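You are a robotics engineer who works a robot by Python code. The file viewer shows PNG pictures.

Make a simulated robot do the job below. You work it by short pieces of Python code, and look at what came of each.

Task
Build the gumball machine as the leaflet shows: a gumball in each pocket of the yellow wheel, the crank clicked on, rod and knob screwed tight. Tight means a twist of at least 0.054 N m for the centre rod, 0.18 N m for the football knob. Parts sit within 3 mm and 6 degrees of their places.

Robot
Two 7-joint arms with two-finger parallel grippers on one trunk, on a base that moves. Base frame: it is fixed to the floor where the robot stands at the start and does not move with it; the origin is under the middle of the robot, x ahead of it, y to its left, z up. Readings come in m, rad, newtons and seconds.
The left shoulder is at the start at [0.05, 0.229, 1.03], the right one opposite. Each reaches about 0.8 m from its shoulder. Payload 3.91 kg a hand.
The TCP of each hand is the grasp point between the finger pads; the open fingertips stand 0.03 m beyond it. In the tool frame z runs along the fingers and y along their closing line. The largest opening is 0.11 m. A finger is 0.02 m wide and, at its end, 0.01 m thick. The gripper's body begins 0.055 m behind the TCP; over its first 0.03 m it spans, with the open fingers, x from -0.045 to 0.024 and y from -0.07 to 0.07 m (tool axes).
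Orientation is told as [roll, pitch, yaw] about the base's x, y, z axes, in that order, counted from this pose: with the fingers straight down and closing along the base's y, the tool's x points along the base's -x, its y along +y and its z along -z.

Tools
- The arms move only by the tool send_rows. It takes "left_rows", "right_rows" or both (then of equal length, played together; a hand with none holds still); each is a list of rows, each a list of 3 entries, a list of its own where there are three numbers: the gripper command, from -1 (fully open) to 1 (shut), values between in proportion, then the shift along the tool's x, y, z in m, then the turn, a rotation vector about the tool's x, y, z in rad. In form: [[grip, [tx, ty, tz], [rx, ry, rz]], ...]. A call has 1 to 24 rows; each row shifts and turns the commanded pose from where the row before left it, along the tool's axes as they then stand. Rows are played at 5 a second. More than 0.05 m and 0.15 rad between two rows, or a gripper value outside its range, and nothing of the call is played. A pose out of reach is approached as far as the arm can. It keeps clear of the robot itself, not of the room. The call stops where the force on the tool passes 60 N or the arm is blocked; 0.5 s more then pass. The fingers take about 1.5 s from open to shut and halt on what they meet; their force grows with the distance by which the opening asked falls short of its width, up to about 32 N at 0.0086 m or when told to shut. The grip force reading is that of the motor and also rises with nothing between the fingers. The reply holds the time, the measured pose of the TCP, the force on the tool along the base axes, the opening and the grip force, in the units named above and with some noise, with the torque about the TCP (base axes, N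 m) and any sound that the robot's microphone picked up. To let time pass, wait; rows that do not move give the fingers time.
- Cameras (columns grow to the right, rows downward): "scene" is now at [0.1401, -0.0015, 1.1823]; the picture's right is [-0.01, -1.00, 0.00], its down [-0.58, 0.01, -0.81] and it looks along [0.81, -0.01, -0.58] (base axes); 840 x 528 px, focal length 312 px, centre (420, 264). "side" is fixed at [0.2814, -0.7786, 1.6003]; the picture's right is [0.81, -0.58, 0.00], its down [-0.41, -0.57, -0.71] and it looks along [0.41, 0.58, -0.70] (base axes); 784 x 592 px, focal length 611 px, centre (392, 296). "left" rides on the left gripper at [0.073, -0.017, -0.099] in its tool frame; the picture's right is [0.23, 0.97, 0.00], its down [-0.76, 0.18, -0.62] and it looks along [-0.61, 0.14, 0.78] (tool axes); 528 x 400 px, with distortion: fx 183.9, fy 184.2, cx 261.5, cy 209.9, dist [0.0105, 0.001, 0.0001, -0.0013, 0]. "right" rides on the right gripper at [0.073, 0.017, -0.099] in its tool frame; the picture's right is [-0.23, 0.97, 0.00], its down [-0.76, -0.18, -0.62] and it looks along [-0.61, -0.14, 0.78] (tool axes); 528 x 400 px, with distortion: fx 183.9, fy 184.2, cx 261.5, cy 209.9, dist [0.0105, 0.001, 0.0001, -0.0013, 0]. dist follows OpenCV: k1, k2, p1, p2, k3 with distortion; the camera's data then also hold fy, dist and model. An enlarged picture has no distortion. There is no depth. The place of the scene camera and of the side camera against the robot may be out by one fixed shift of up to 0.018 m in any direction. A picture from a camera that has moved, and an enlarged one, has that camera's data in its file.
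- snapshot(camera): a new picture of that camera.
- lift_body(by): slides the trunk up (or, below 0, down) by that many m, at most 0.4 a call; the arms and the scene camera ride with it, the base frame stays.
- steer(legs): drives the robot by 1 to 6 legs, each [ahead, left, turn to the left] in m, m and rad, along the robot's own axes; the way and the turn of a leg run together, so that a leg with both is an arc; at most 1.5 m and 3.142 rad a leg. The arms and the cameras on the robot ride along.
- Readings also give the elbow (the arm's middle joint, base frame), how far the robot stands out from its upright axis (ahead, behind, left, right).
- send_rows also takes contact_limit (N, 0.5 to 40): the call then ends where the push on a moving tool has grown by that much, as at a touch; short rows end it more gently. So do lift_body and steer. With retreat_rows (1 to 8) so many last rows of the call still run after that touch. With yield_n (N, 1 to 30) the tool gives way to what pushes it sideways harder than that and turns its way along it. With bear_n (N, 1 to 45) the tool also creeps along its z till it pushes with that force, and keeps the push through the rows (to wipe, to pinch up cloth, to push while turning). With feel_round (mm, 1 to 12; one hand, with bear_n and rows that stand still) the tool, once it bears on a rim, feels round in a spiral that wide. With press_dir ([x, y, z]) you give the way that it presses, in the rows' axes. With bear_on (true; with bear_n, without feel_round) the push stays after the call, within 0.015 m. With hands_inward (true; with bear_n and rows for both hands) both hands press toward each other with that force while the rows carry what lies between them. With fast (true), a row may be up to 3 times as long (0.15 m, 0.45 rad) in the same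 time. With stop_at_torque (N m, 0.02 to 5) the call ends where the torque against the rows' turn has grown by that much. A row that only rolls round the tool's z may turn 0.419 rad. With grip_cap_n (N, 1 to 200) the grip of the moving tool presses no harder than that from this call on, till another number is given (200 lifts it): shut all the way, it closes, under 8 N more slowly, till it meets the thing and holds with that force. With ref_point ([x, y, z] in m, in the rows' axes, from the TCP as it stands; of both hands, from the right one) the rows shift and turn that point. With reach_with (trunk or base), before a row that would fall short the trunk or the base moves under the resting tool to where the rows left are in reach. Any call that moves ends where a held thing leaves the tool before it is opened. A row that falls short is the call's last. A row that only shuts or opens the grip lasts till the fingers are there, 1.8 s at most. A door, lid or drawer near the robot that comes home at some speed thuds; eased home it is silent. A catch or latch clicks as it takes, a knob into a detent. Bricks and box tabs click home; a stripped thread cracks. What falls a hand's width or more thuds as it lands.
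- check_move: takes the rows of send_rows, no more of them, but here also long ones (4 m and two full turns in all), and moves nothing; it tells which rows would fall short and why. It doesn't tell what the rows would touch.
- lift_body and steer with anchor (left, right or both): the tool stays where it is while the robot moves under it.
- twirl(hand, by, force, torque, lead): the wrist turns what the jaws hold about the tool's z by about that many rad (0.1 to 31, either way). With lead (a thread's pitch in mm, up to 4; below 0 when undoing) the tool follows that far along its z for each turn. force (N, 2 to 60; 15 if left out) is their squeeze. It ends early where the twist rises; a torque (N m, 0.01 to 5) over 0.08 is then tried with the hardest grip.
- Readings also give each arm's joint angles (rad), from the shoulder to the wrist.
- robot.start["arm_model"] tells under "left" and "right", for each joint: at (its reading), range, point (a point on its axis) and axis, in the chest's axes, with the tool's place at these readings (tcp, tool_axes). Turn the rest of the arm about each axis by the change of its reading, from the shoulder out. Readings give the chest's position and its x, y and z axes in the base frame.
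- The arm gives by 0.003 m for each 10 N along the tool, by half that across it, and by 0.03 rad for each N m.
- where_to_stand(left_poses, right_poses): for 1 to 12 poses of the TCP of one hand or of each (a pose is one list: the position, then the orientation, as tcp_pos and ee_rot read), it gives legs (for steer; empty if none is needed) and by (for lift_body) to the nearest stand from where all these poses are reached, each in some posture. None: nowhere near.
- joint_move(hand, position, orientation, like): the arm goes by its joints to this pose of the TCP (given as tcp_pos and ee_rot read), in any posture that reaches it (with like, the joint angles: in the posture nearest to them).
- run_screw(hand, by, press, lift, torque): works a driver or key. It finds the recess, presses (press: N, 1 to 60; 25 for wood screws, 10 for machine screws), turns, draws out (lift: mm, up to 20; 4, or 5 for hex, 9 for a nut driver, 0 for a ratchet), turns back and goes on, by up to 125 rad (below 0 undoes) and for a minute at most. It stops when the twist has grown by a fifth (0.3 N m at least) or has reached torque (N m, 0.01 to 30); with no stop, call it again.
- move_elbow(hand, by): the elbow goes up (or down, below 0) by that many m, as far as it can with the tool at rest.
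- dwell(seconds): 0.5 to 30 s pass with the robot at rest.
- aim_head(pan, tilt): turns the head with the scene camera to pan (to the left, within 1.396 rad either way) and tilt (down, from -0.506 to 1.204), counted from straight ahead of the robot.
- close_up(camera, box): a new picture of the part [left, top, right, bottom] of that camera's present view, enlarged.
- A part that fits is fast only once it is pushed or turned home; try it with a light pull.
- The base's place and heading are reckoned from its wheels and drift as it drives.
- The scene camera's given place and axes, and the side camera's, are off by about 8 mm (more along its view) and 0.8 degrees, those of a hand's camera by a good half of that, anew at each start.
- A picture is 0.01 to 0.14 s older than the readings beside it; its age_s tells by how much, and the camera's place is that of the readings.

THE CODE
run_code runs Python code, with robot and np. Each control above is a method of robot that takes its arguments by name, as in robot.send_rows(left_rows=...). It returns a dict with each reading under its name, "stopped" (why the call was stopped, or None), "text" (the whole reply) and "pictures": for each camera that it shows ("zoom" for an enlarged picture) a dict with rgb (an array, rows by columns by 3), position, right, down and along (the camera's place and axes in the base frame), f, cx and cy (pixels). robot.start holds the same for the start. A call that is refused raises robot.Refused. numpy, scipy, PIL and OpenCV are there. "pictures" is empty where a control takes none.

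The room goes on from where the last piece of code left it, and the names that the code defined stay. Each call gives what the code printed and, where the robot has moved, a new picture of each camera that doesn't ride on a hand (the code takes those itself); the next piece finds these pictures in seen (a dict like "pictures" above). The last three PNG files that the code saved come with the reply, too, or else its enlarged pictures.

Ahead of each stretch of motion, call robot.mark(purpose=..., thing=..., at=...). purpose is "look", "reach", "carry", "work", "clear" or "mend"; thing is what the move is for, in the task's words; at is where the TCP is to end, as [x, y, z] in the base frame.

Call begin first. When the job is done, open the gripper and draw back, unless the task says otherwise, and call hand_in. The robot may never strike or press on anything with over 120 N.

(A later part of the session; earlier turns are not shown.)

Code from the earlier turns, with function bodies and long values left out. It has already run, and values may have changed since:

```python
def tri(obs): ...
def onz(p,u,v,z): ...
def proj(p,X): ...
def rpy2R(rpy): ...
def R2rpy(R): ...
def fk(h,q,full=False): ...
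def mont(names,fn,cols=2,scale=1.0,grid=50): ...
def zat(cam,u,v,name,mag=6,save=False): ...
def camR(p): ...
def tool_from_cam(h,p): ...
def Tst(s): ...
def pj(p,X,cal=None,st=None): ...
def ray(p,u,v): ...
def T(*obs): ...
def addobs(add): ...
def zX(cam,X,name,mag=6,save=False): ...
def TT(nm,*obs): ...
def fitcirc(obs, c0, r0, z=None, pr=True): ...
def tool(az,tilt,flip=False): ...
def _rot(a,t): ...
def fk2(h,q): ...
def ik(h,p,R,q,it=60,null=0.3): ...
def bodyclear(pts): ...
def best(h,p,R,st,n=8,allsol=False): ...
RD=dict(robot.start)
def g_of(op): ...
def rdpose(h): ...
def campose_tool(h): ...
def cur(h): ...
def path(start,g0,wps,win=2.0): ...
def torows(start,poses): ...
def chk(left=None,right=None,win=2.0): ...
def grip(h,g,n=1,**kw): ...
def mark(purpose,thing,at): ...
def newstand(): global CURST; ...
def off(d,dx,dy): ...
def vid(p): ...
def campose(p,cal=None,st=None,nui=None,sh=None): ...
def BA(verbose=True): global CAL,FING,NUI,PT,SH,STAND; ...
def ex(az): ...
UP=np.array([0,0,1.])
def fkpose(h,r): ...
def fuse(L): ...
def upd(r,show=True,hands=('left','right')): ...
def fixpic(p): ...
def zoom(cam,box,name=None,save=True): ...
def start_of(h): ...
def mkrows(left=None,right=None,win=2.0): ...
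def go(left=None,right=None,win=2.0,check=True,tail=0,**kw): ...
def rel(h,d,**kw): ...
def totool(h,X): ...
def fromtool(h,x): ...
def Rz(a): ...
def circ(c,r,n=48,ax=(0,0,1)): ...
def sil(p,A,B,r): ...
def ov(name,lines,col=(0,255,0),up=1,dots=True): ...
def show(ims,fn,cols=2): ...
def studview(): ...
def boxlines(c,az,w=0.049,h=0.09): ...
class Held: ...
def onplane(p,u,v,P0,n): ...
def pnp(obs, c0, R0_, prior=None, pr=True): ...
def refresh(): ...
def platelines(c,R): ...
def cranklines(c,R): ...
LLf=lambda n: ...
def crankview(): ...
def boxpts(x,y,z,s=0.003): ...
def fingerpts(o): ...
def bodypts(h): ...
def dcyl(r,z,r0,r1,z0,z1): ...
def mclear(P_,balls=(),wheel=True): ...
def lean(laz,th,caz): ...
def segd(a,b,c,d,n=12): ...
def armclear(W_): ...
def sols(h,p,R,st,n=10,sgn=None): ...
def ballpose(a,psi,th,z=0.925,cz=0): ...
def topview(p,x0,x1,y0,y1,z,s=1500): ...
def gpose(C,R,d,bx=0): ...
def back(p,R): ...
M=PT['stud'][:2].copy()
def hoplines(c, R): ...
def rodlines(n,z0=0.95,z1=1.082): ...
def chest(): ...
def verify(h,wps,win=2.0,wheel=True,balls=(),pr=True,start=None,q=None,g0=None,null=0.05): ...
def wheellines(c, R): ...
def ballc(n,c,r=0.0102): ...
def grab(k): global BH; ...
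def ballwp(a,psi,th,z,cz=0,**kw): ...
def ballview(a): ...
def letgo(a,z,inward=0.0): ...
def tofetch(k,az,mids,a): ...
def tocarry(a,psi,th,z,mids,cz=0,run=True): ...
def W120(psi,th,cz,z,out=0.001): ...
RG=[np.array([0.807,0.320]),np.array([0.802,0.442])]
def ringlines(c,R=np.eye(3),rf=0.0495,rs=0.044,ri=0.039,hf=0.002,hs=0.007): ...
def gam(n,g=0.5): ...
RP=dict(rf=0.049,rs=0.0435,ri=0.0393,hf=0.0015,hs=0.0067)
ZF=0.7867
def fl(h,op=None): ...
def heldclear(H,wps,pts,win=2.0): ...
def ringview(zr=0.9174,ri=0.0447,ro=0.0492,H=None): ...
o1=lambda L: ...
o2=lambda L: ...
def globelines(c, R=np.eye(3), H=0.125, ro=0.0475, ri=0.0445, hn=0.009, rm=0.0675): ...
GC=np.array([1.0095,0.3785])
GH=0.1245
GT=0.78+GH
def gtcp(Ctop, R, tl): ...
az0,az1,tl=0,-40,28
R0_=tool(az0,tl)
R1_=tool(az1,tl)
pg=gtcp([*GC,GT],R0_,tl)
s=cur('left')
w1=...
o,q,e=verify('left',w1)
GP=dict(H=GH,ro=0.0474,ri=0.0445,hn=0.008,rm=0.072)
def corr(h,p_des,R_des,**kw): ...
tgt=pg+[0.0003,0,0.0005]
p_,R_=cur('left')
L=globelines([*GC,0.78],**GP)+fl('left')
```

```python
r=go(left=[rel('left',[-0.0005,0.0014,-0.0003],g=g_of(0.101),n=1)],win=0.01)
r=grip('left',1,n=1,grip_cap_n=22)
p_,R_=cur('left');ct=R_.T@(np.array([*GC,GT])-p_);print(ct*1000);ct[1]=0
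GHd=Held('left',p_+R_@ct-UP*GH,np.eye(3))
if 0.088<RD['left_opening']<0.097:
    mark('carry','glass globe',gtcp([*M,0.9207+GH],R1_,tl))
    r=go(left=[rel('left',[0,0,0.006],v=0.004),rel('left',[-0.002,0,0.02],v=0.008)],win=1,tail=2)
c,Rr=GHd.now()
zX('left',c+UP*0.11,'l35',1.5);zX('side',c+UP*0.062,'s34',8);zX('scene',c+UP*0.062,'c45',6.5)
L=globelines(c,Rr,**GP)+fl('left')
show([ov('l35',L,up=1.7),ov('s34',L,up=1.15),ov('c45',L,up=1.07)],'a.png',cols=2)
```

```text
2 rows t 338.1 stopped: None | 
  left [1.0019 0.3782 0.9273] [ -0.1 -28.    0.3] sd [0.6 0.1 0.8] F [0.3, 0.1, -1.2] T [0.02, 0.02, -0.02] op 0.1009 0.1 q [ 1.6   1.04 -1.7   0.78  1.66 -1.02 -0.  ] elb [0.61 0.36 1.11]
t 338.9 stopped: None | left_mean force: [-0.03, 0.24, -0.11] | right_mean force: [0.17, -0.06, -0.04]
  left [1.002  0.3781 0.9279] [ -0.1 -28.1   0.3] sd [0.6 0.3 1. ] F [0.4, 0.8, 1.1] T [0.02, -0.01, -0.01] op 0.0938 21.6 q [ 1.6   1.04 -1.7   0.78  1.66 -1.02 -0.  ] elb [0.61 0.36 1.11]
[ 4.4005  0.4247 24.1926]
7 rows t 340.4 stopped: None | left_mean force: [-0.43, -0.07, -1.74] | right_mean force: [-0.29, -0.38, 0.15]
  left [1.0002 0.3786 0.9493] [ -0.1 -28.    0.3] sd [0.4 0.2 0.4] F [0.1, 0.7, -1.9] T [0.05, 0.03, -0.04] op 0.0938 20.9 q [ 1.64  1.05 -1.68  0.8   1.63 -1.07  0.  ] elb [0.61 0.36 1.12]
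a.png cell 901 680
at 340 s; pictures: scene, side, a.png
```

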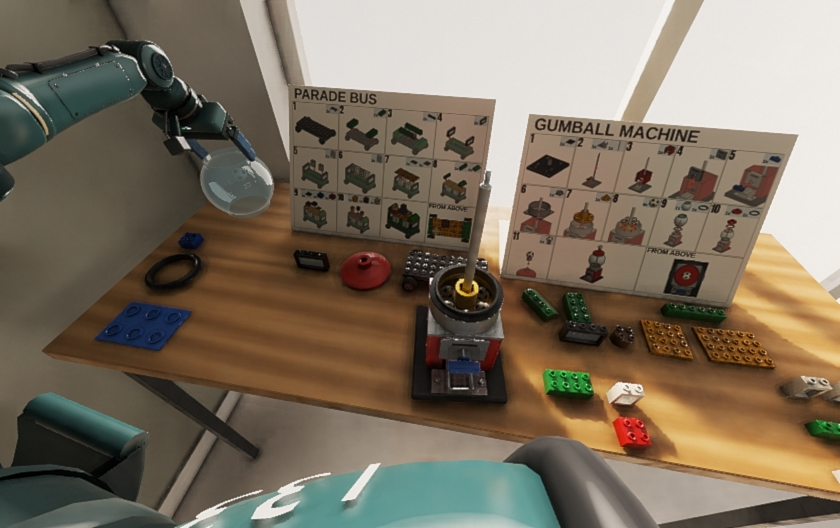

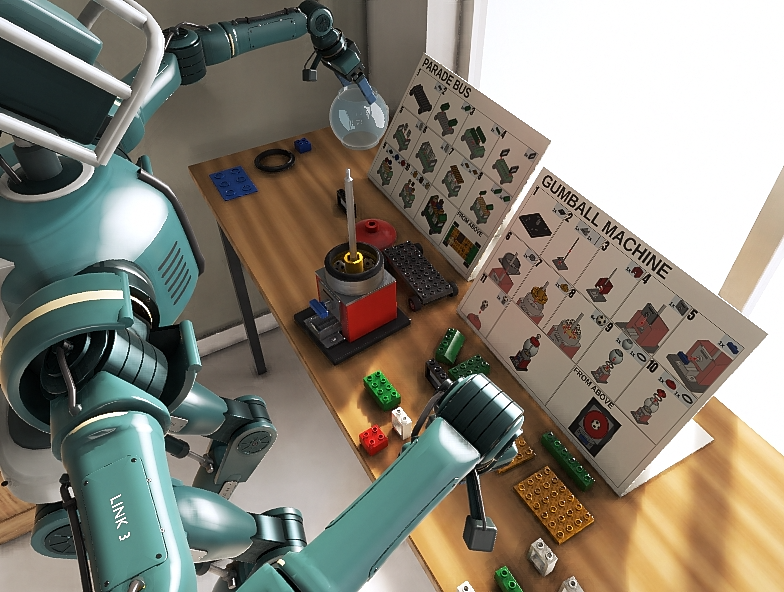

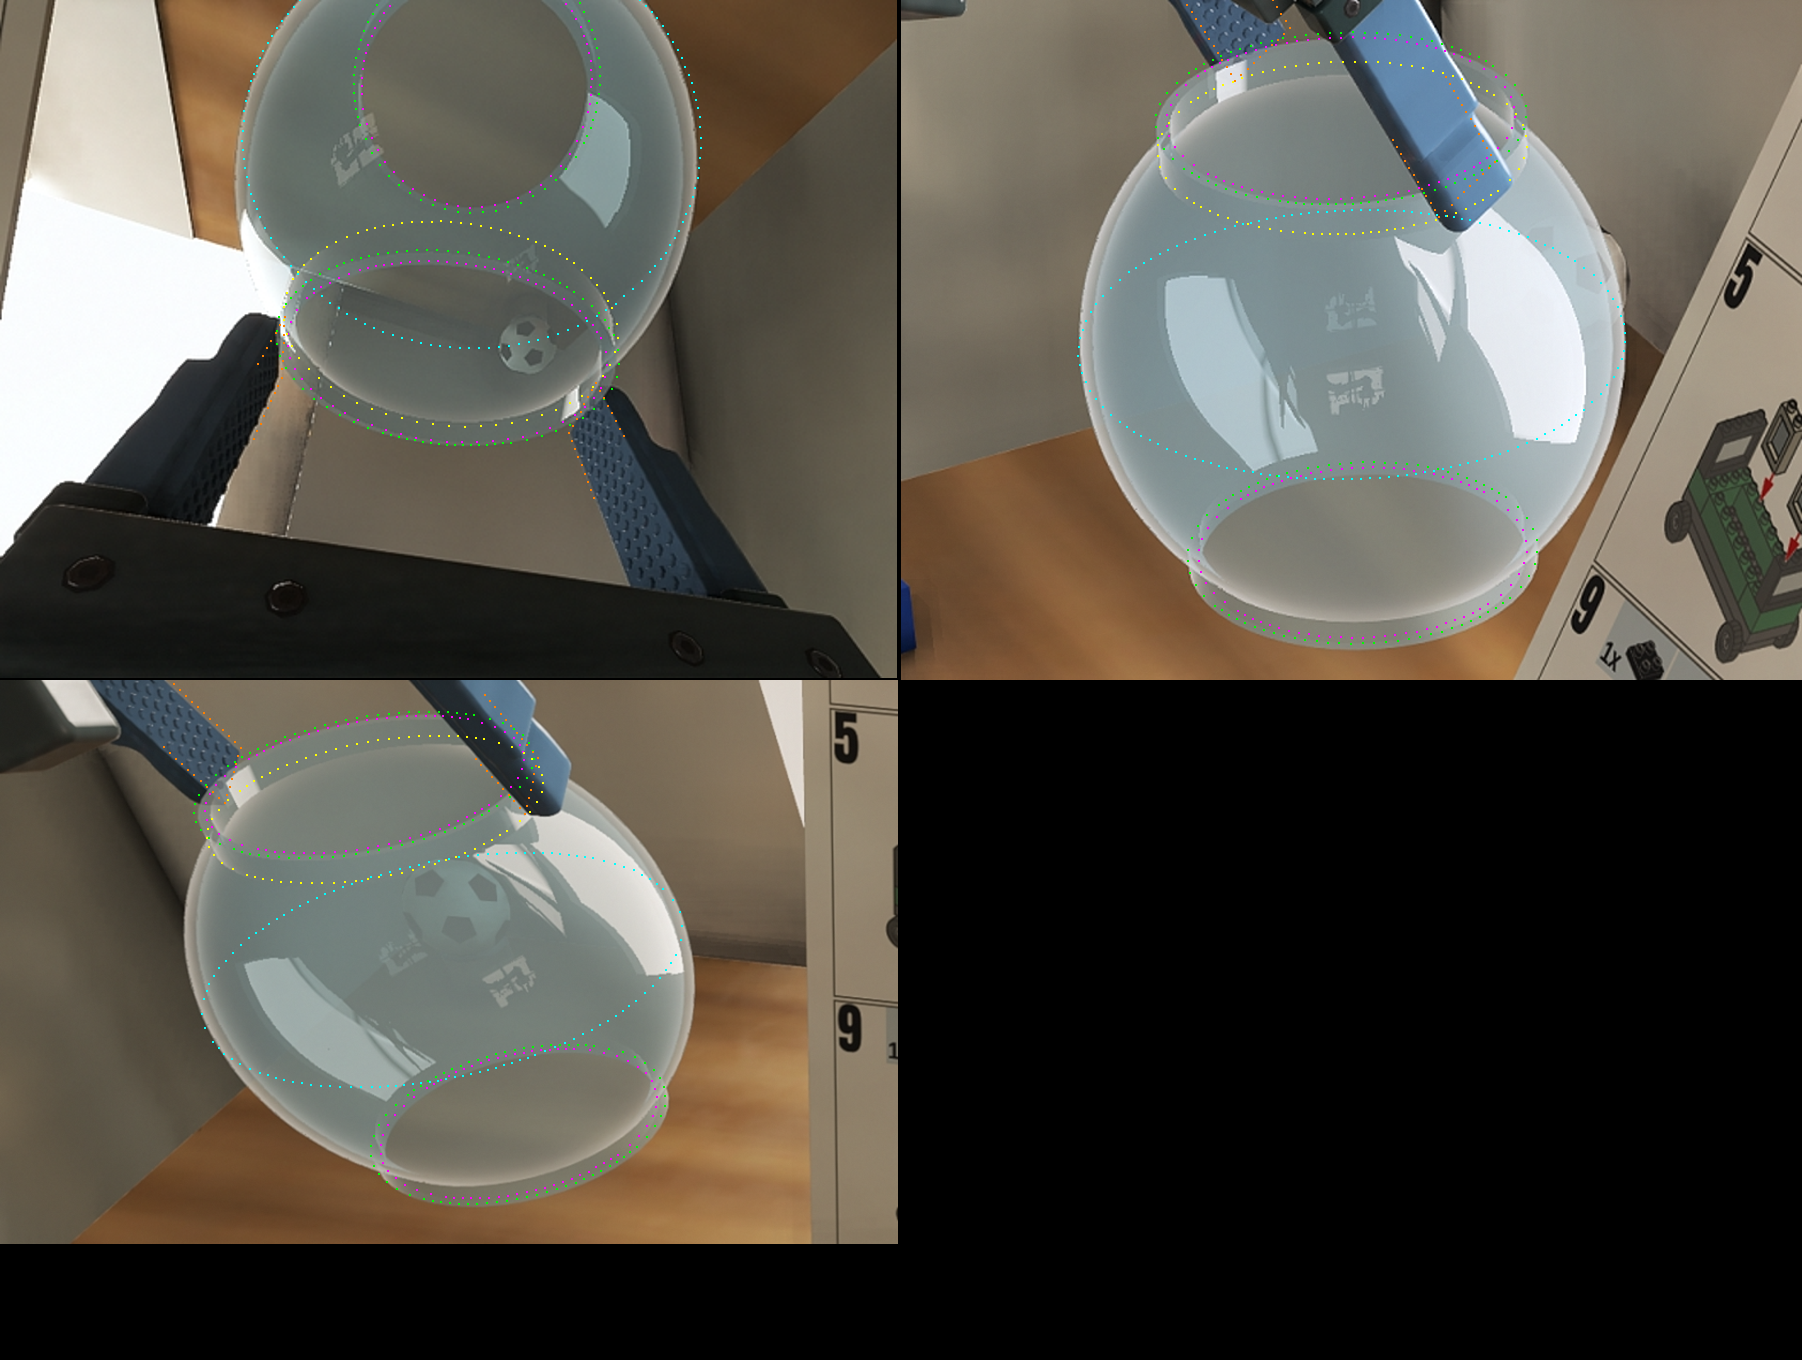

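```python
GHd=Held('left',GHd.now()[0]-UP*0.0007,GHd.now()[1])
GPTS=np.vstack([circ([0,0,z],r) for z,r in[(0,.0445),(0,.0475),(GH,.0445)]+[(GH/2+0.072*np.sin(a),0.072*np.cos(a)) for a in np.linspace(-.85,.85,7)]])
c0=GHd.now()[0];RF=Rz(-40)
wps=[GHd.wp(c0+[-0.03,0,0.04],np.eye(3),v=0.02),GHd.wp([0.86,0.31,0.96],Rz(-8),v=0.035),GHd.wp([0.78,0.08,1.115],Rz(-25),v=0.035),GHd.wp([*(M+[0.025,0.04]),1.125],Rz(-38),v=0.03),GHd.wp([*M,1.122],RF,v=0.018)]
o,q,e=verify('left',wps,win=3);print(o[:,1].round(2));hc=heldclear(GHd,wps,GPTS,3);print(hc.round(0))
assert hc.min()>15
r=go(left=wps,win=3)
def globeview(m=(1.3,6,3.5)):
    c,Rr=GHd.now();print(c,'off',((c[:2]-M)*1000).round(1),'axis',(Rr[:,2]*57.3).round(1))
    zX('left',c+UP*0.07,'l35',m[0]);zX('side',c+UP*0.055,'s34',m[1]);zX('scene',c+UP*0.04,'c45',m[2])
    L=globelines(c,Rr,**GP)[:4]
    show([ov('l35',L,up=1.7),ov('s34',L,up=1.15),ov('c45',L,up=1.07)],'a.png',cols=2)
globeview((1.2,4,2))
```

```text
left 28 rows: ikerr 0.0 margin 0.18(row 17) arm 284(row 27) body 214(row 27) fing 139.7(row 27) bodyz 0.989 elbow ymax 0.42 zmin 1.12 q [ 2.3   0.47 -1.35  1.66  1.93 -1.69  0.88]
[0.78 0.83 0.89 0.84 0.78 0.71 0.63 0.55 0.48 0.42 0.36 0.32 0.28 0.25 0.22 0.2  0.18 0.18 0.19 0.2  0.22 0.24 0.26 0.28 0.3  0.31 0.32 0.32]
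[473. 470. 464. 453. 437. 417. 397. 379. 360. 340. 320. 301. 282. 254. 226. 200. 175. 151. 127. 101.  76.  51.  29.  24.  27.  35.  42.  44.]
28 rows t 346.9 stopped: None | 
  left [ 0.6674 -0.1072  1.2721] [ -0.4 -28.  -39.5] sd [0.7 0.6 0.4] F [0.2, 0.2, -1.2] T [0.01, 0.04, -0.01] op 0.0938 21.1 q [ 2.32  0.48 -1.37  1.66  1.95 -1.68  0.87] elb [0.61 0.22 1.31]
[ 0.6726 -0.1125  1.1235] off [-0.3  0.6] axis [ 0.2  0.2 57.3]
a.png cell 901 680
at 347 s; pictures: scene, side, a.png
```

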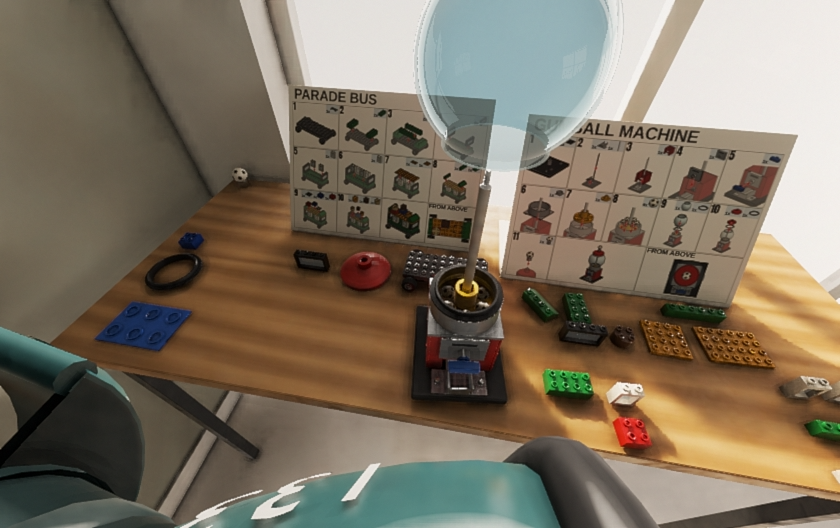

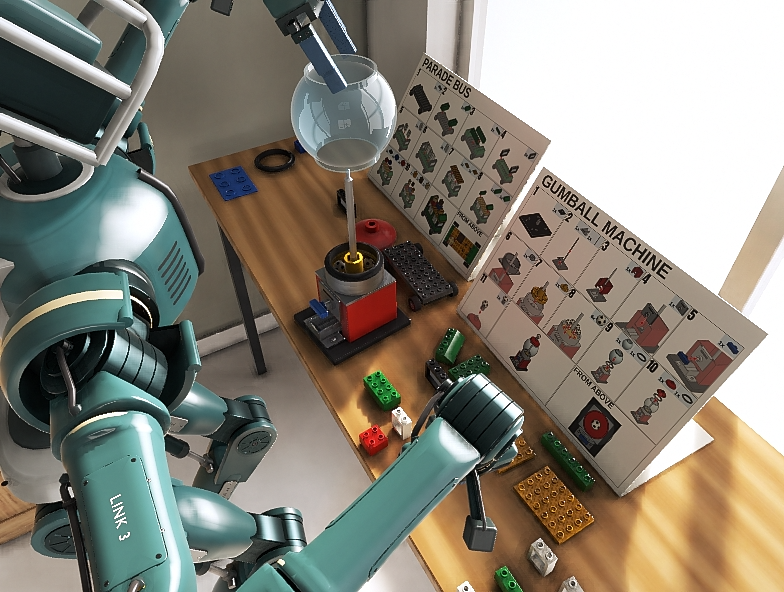

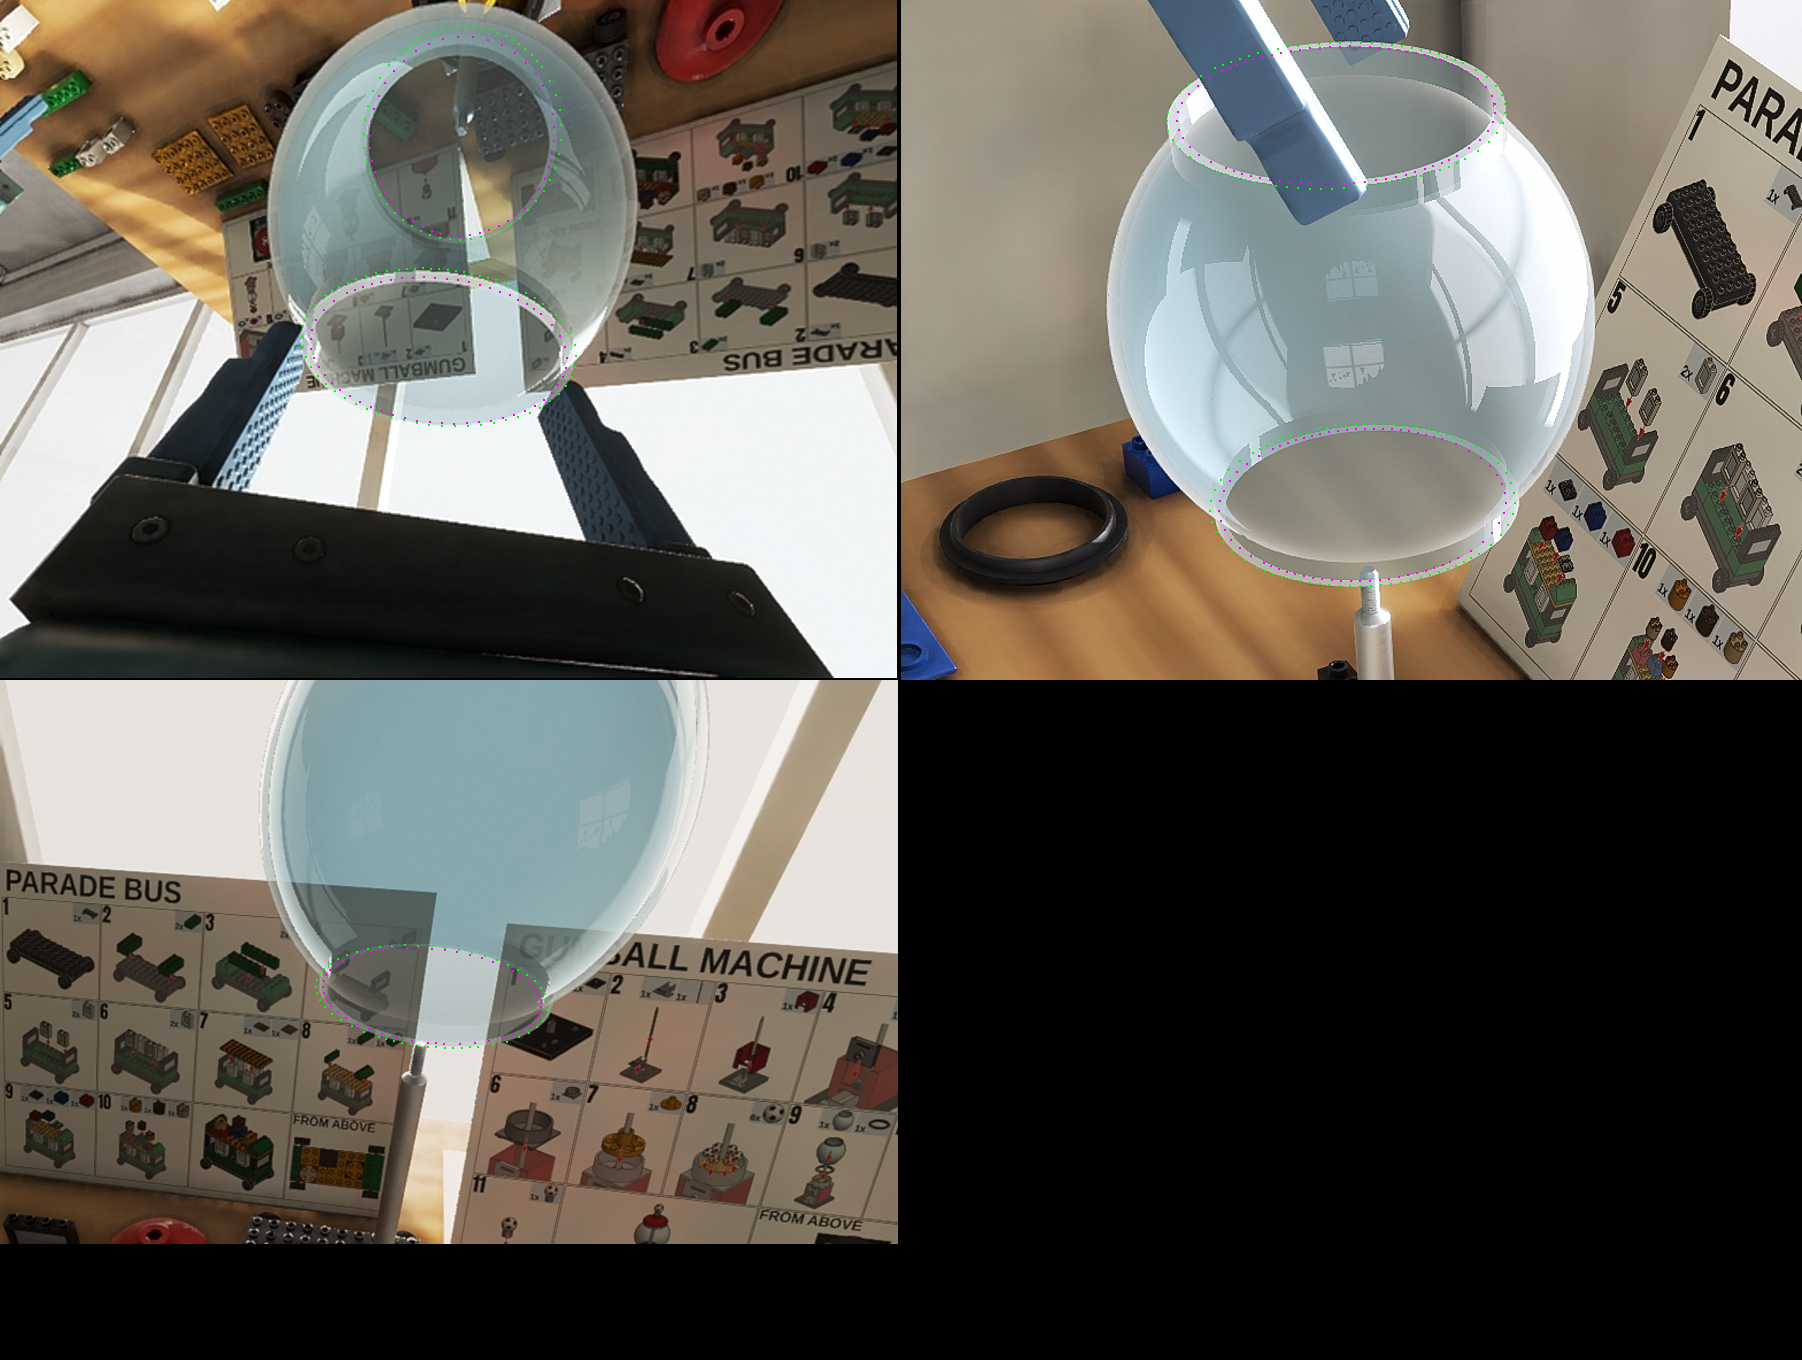

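```python
zX('scene',[1.136,0.455,0.805],'kc1',14)
wps=[GHd.wp([*M,0.96],RF,v=0.03),GHd.wp([*M,0.934],RF,v=0.012)]
o,q,e=verify('left',wps)
r=go(left=wps)
def globeview2():
    c,Rr=GHd.now();print(c,'off',((c[:2]-M)*1000).round(1),'axis',(Rr[:,2]*57.3).round(1))
    zX('left',c,'l35',3.2);zX('side',c,'s34',9);zX('scene',c,'c45',6)
    L=globelines(c,Rr,**GP)[:2]+[(circ([*M,0.9207],0.049),(255,255,0)),(circ([*M,0.9259],0.0393),(0,255,255))]
    show([ov(gam('l35',.7),L,up=1.7),ov(gam('s34',.7),L,up=1.15),ov(gam('c45',.7),L,up=1.07),ov('kc1',[])],'a.png',cols=2)
globeview2()
```

```text
left 10 rows: ikerr 0.0 margin 0.35(row 0) arm 125(row 9) body 41(row 9) fing 4.2(row 8) bodyz 1.121 elbow ymax 0.25 zmin 1.24 q [ 2.06  0.6  -1.57  2.15  1.62 -1.37  1.15]
10 rows t 349.2 stopped: None | 
  left [ 0.6673 -0.1081  1.085 ] [ -0.4 -28.1 -39.5] sd [0.2 0.8 0.2] F [0.8, 1.0, -2.1] T [0.01, 0.01, 0.02] op 0.0938 21.6 q [ 2.06  0.6  -1.56  2.14  1.63 -1.37  1.14] elb [0.65 0.25 1.24]
[ 0.6725 -0.1135  0.9363] off [-0.4 -0.3] axis [ 0.2  0.2 57.3]
a.png cell 901 680
at 349 s; pictures: scene, side, a.png
```

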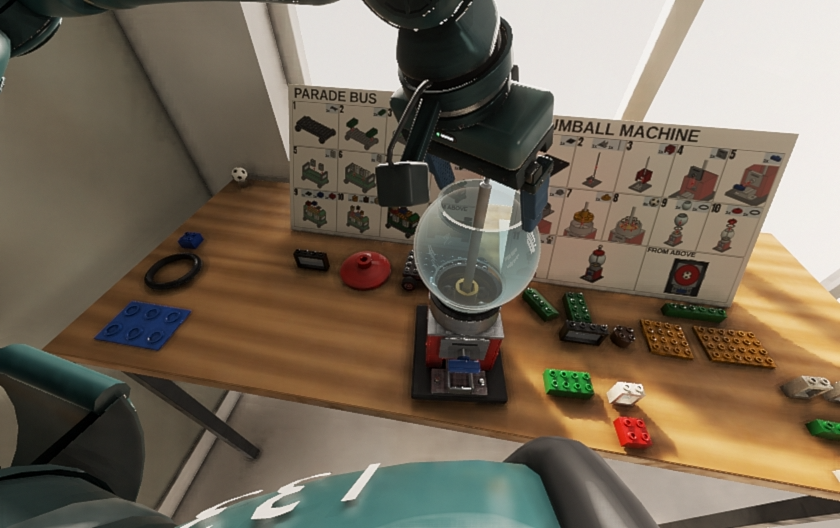

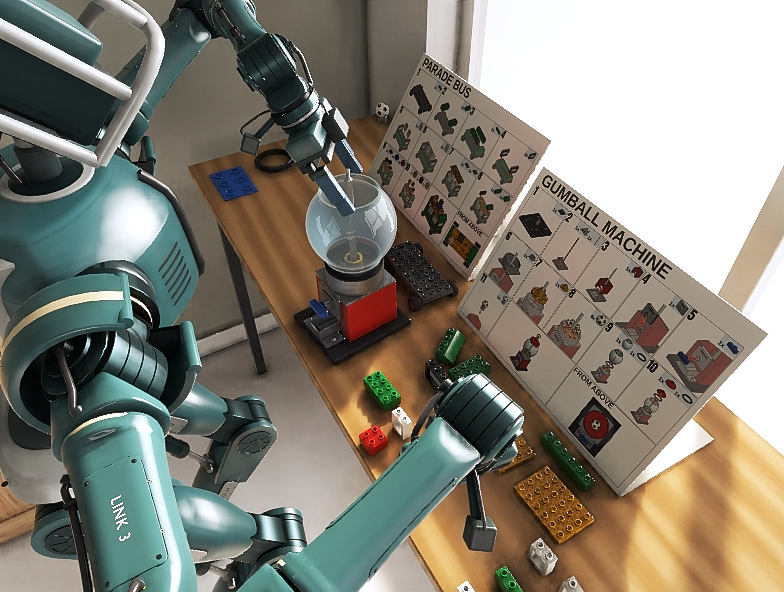

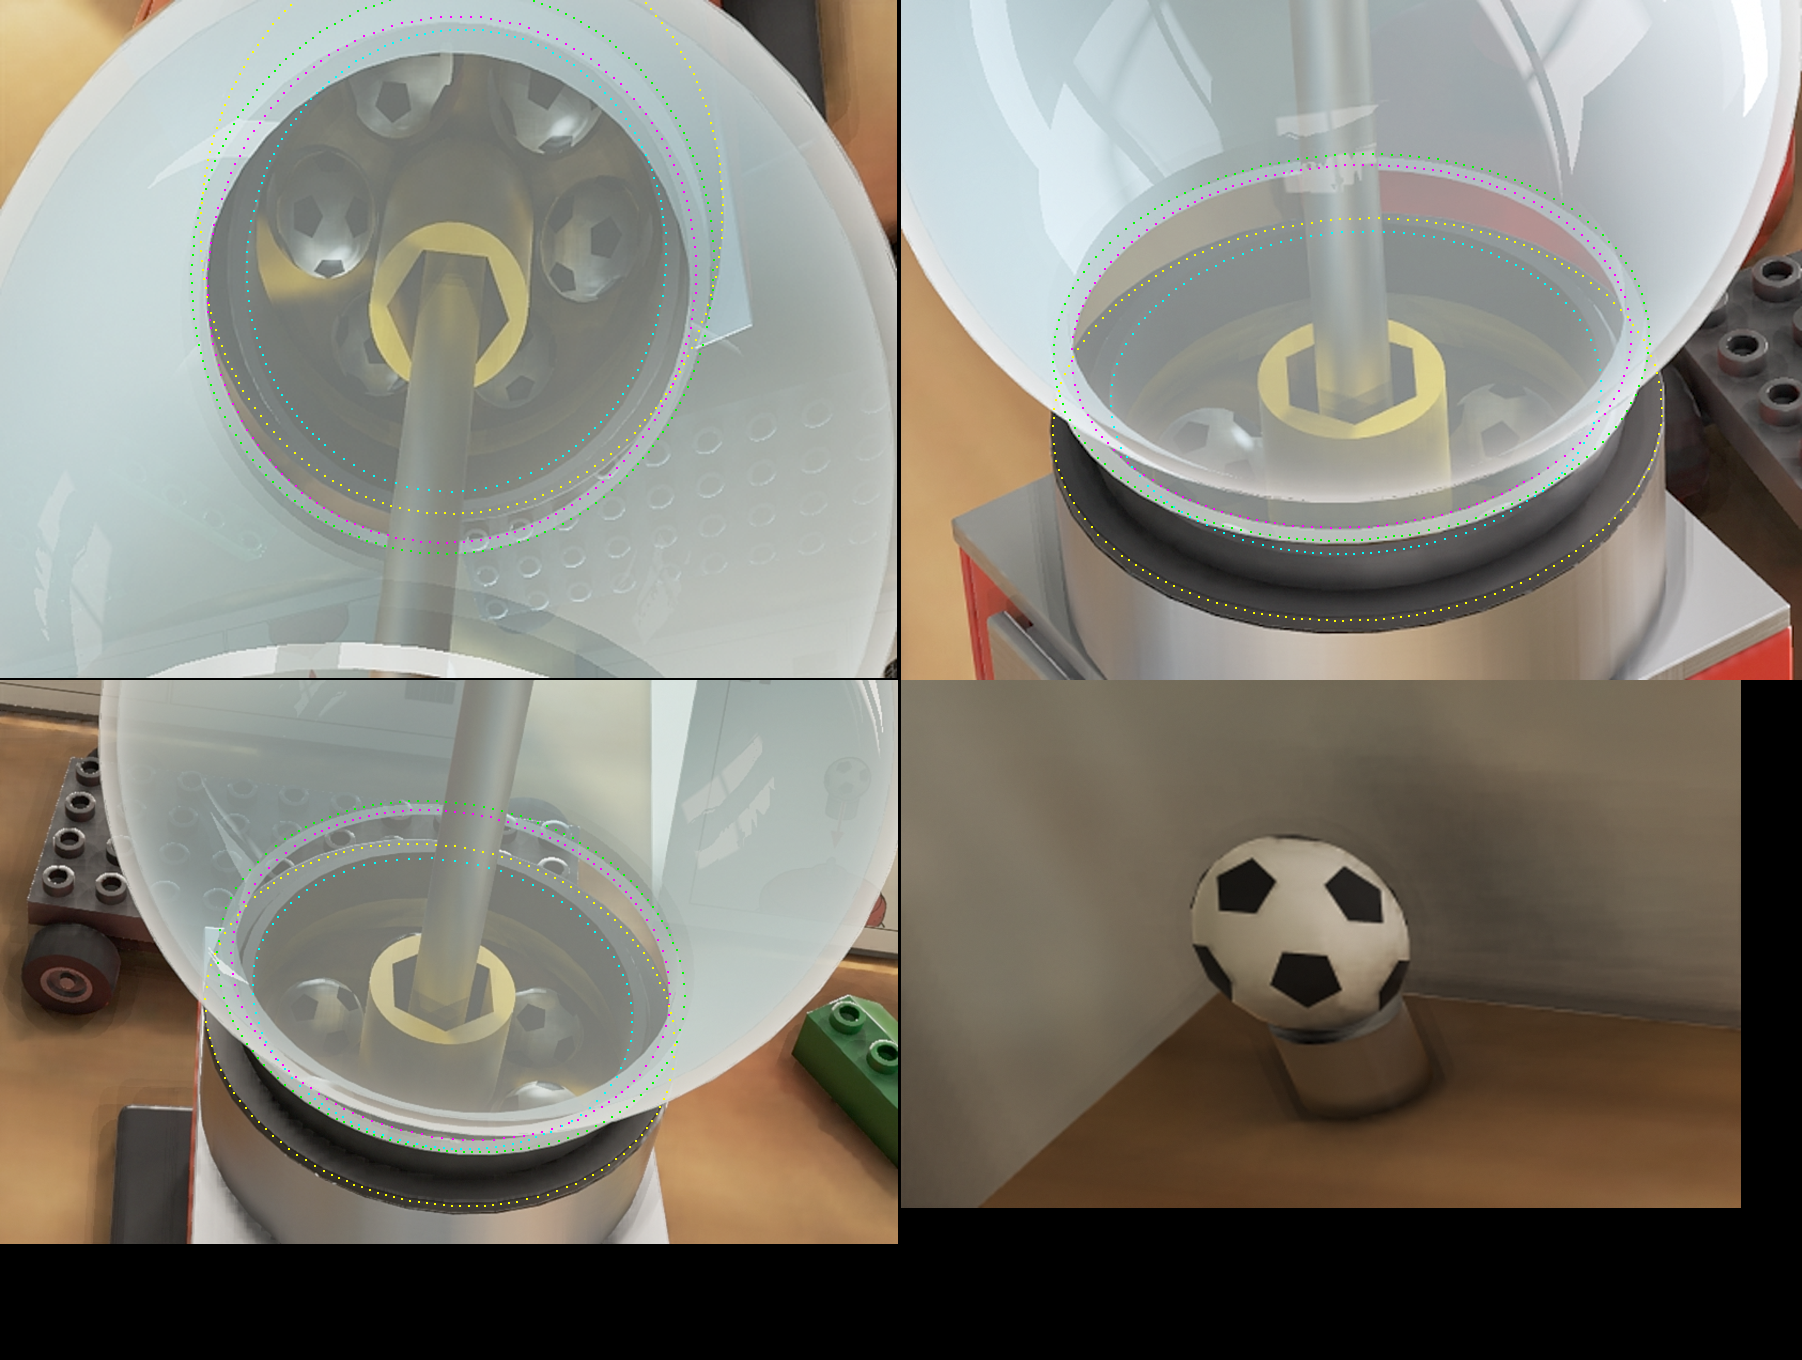

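```python
zX('side',[1.136,0.455,0.805],'ks1',16)
c=GHd.now()[0];dp=np.array([M[0],M[1]+0.0002,0.919])-c
r=go(left=[rel('left',dp*[1,1,0.4],v=0.004),rel('left',dp,v=0.0025)],win=1,contact_limit=4)
globeview2()
```

```text
7 rows t 351.3 stopped: stopped in row 7 (left hand): the force on the tool changed by as much as was asked; the commanded pose now lies on the row's line, as far along as the tool got | stopped in row 7 (left hand): the force on the tool changed by as much as was asked; the commanded pose now lies on the row's line, as far along as the tool got
  left [ 0.6679 -0.1069  1.0695] [ -0.3 -28.  -39.6] sd [0.1 0.5 0.4] F [0.2, -0.3, 0.1] T [0.07, -0.09, 0.01] op 0.0938 21.8 q [ 2.04  0.61 -1.58  2.16  1.59 -1.36  1.16] elb [0.65 0.25 1.23]
[ 0.6732 -0.112   0.9209] off [0.3 1.2] axis [ 0.2  0.1 57.3]
a.png cell 901 680
at 351 s; pictures: scene, side, a.png
```

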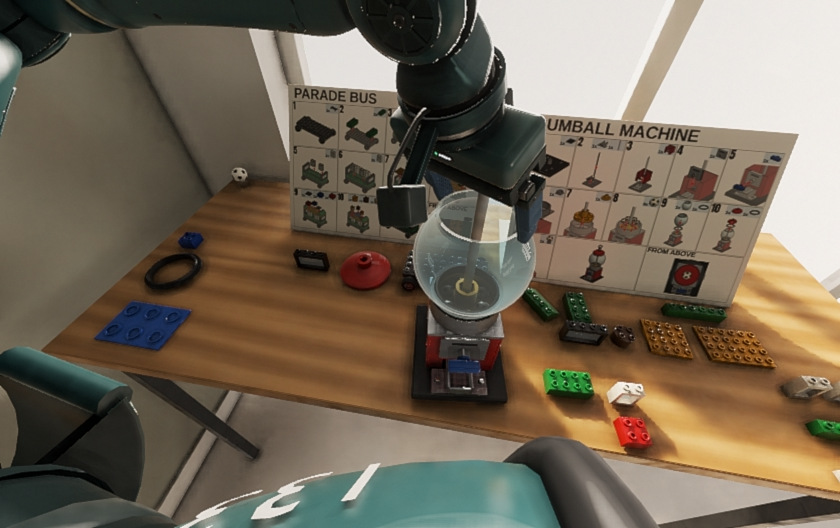

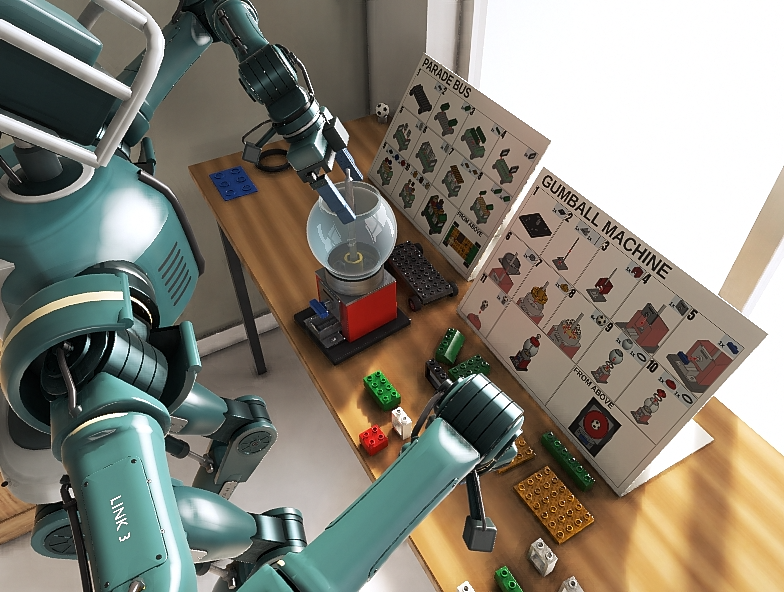

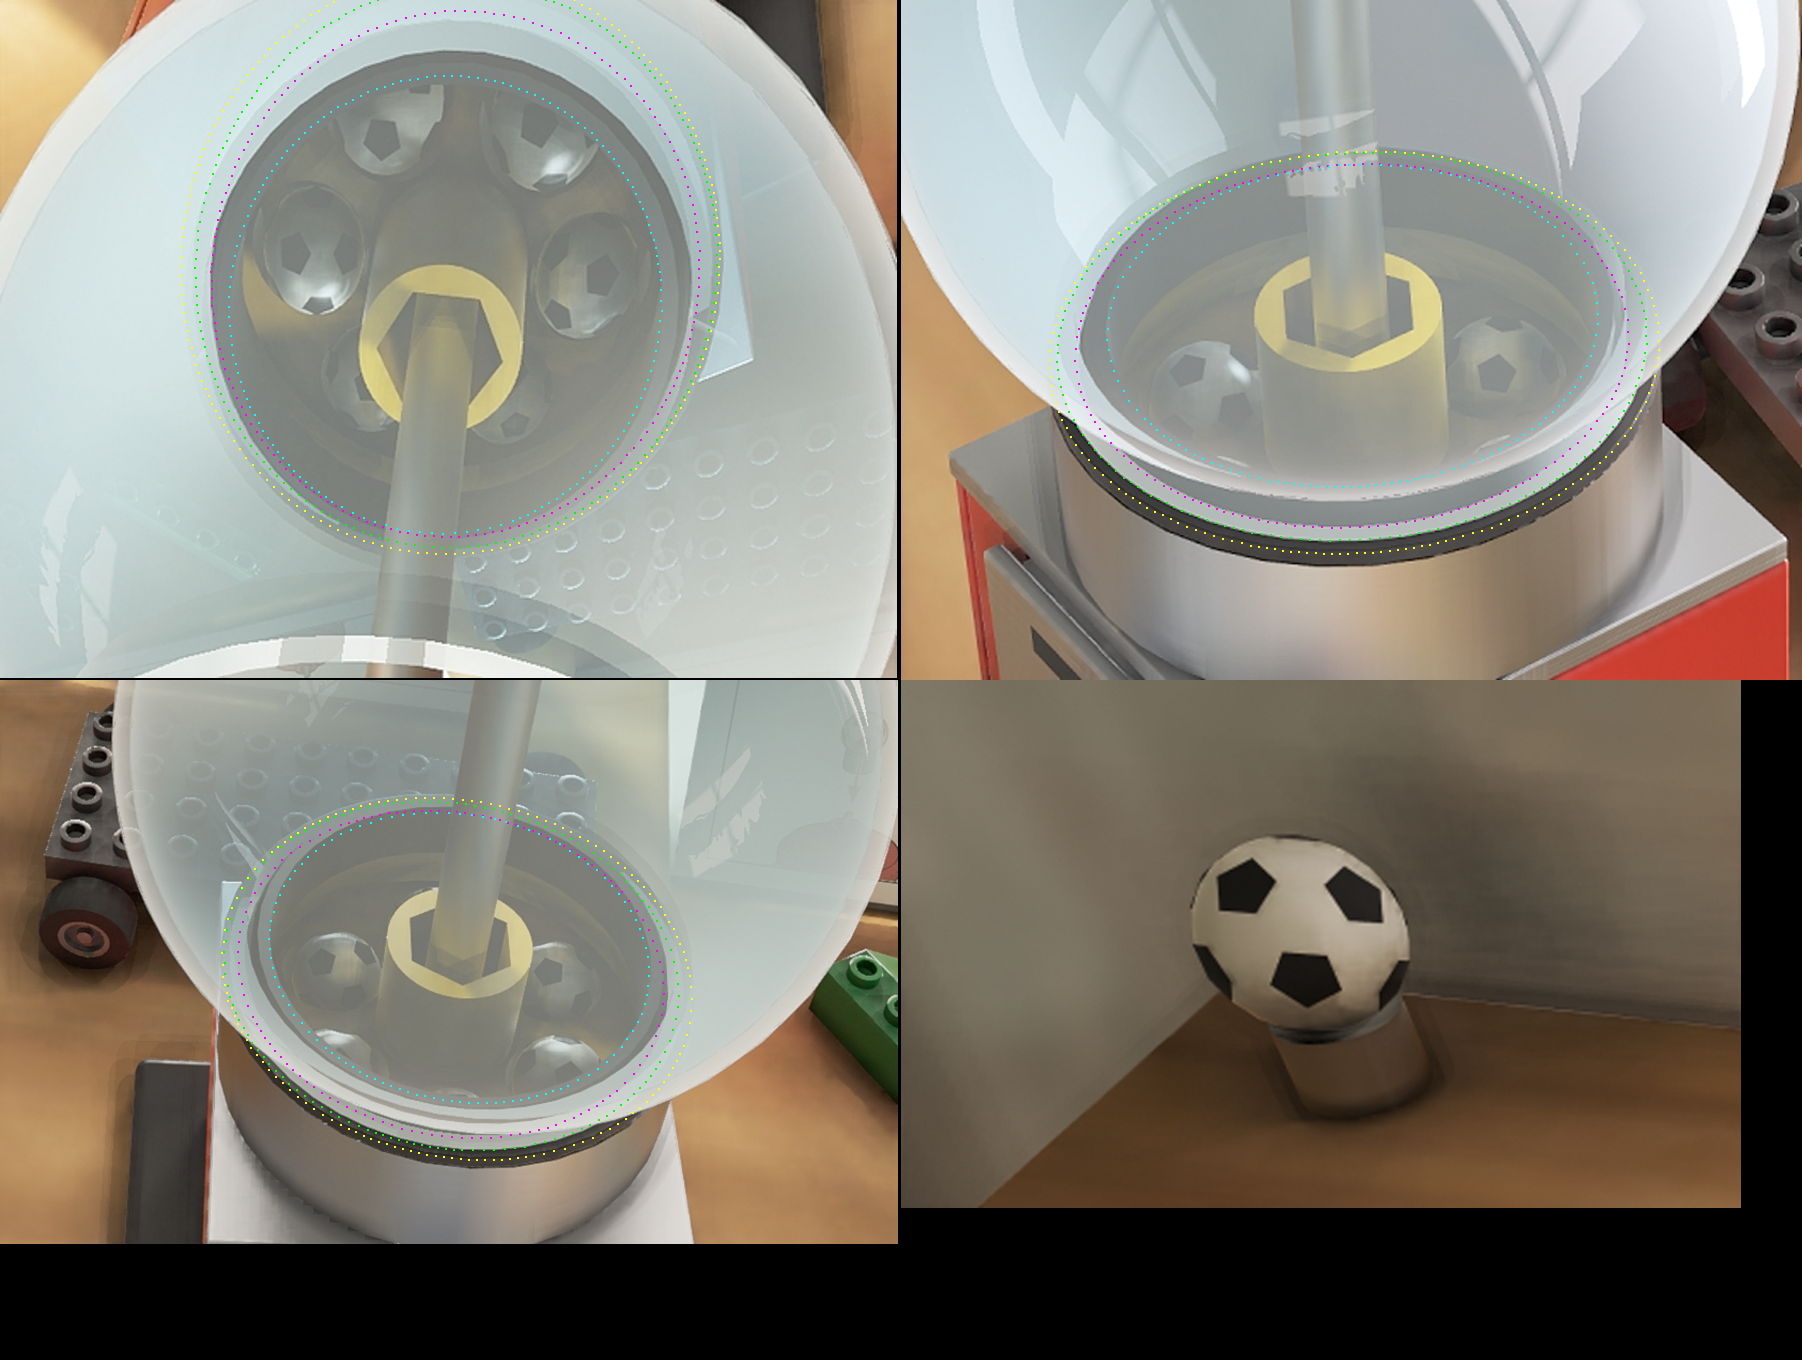

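```python
cb,rb=fitcirc([('c40',[(u-840,v) for u,v in[(1043,360),(1075,280),(1150,214),(1250,168),(1350,155),(1440,170)]])],[*RG[1],0.78],0.04,z=0.780)
RG[1]=np.array([0.8018,0.4445]) if np.linalg.norm(cb[:2]-[0.8018,0.4445])>0.003 else cb[:2]
C=np.array([*RG[1],ZF])
az0,az1,tl=-10,-40,25
R0_=tool(az0,tl);R1_=tool(az1,tl)
def rtcp(C,R):
    a=R[:,2].copy();a[2]=0;a/=np.linalg.norm(a)
    return np.array(C)-UP*0.0045-a*0.003-R@np.array([0.01,0,0.03])
p=rtcp(C,R0_);print(p)
mark('clear','glass globe',cur('left')[0]+[0,0,0.08])
r=go(left=[rel('left',[0,-0.0005,0],g=g_of(0.098),n=2),rel('left',[0,-0.0005,0],g=-1,n=1)],win=0.01)
s=cur('left')
w1=[dict(p=s[0]+[0,0,0.04],R=s[1],v=0.02),dict(p=[0.675,-0.095,1.16],R=tool(-38,26)),dict(p=[0.77,0.08,1.13],R=tool(-28,22)),dict(p=[0.81,0.30,0.98],R=tool(-15,22)),dict(p=p+[0,-0.01,0.075],R=R0_),dict(p=p+[0,0,0.035],R=R0_,v=0.02)]
o,q,e=verify('left',w1);print(o[:,1].round(2),o[:,4].round(0))
assert o[:,4].min()>15 and o[:,1].min()>0.1
mark('reach','second black ring',p)
r=go(left=w1,grip_cap_n=10)
zX('left',C,'l26',1.6);zX('side',C,'s25',8);zX('side',[*M,0.985],'s26',4.5);zX('scene',[*M,0.985],'c41',3)
L=ringlines(C,**RP)+fl('left');L2=globelines([*M,0.9207],**GP)[:4]
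show([ov(gam('l26'),L,up=1.7),ov(gam('s25'),L,up=1.15),ov('s26',L2,up=1.15),ov('c41',L2,up=1.07)],'a.png',cols=2)
```

```text
circle c [0.8033 0.4467 0.78  ] dia 0.0744 res [ 0.  -0.3  0.3  0.5 -0.9  0.4]
[0.7968 0.4478 0.8136]
4 rows t 352.6 stopped: None | 
  left [ 0.6675 -0.1086  1.0695] [ -0.2 -28.1 -39.6] sd [0.5 0.9 0.7] F [0.5, 0.6, 0.5] T [0.01, 0.0, 0.01] op 0.1098 0.1 q [ 2.04  0.6  -1.58  2.16  1.58 -1.36  1.16] elb [0.65 0.25 1.23]
left 23 rows: ikerr 0.0 margin 0.36(row 0) arm 118(row 0) body 33(row 0) fing 24.3(row 5) bodyz 0.889 elbow ymax 0.46 zmin 1.10 q [ 1.63  1.73 -1.9   1.53  1.64 -0.87 -0.15]
[0.36 0.38 0.43 0.5  0.47 0.45 0.43 0.41 0.39 0.4  0.43 0.46 0.5  0.55 0.61 0.66 0.71 0.77 0.78 0.73 0.69 0.67 0.66] [ 48.  49.  46.  36.  25.  24.  55.  94. 130. 164. 197. 227. 246. 270. 297. 325. 354. 385. 416. 439. 450. 453. 454.]
23 rows t 357.7 stopped: None | 
  left [0.7996 0.4459 0.8474] [  0.3 -24.8 -10.4] sd [0.5 0.8 0.3] F [-0.1, 0.2, -0.4] T [0.02, -0.03, -0.03] op 0.1098 0.0 q [ 1.68  1.72 -1.94  1.53  1.63 -0.88 -0.15] elb [0.43 0.46 1.1 ]
a.png cell 901 680
at 358 s; pictures: scene, side, a.png
```

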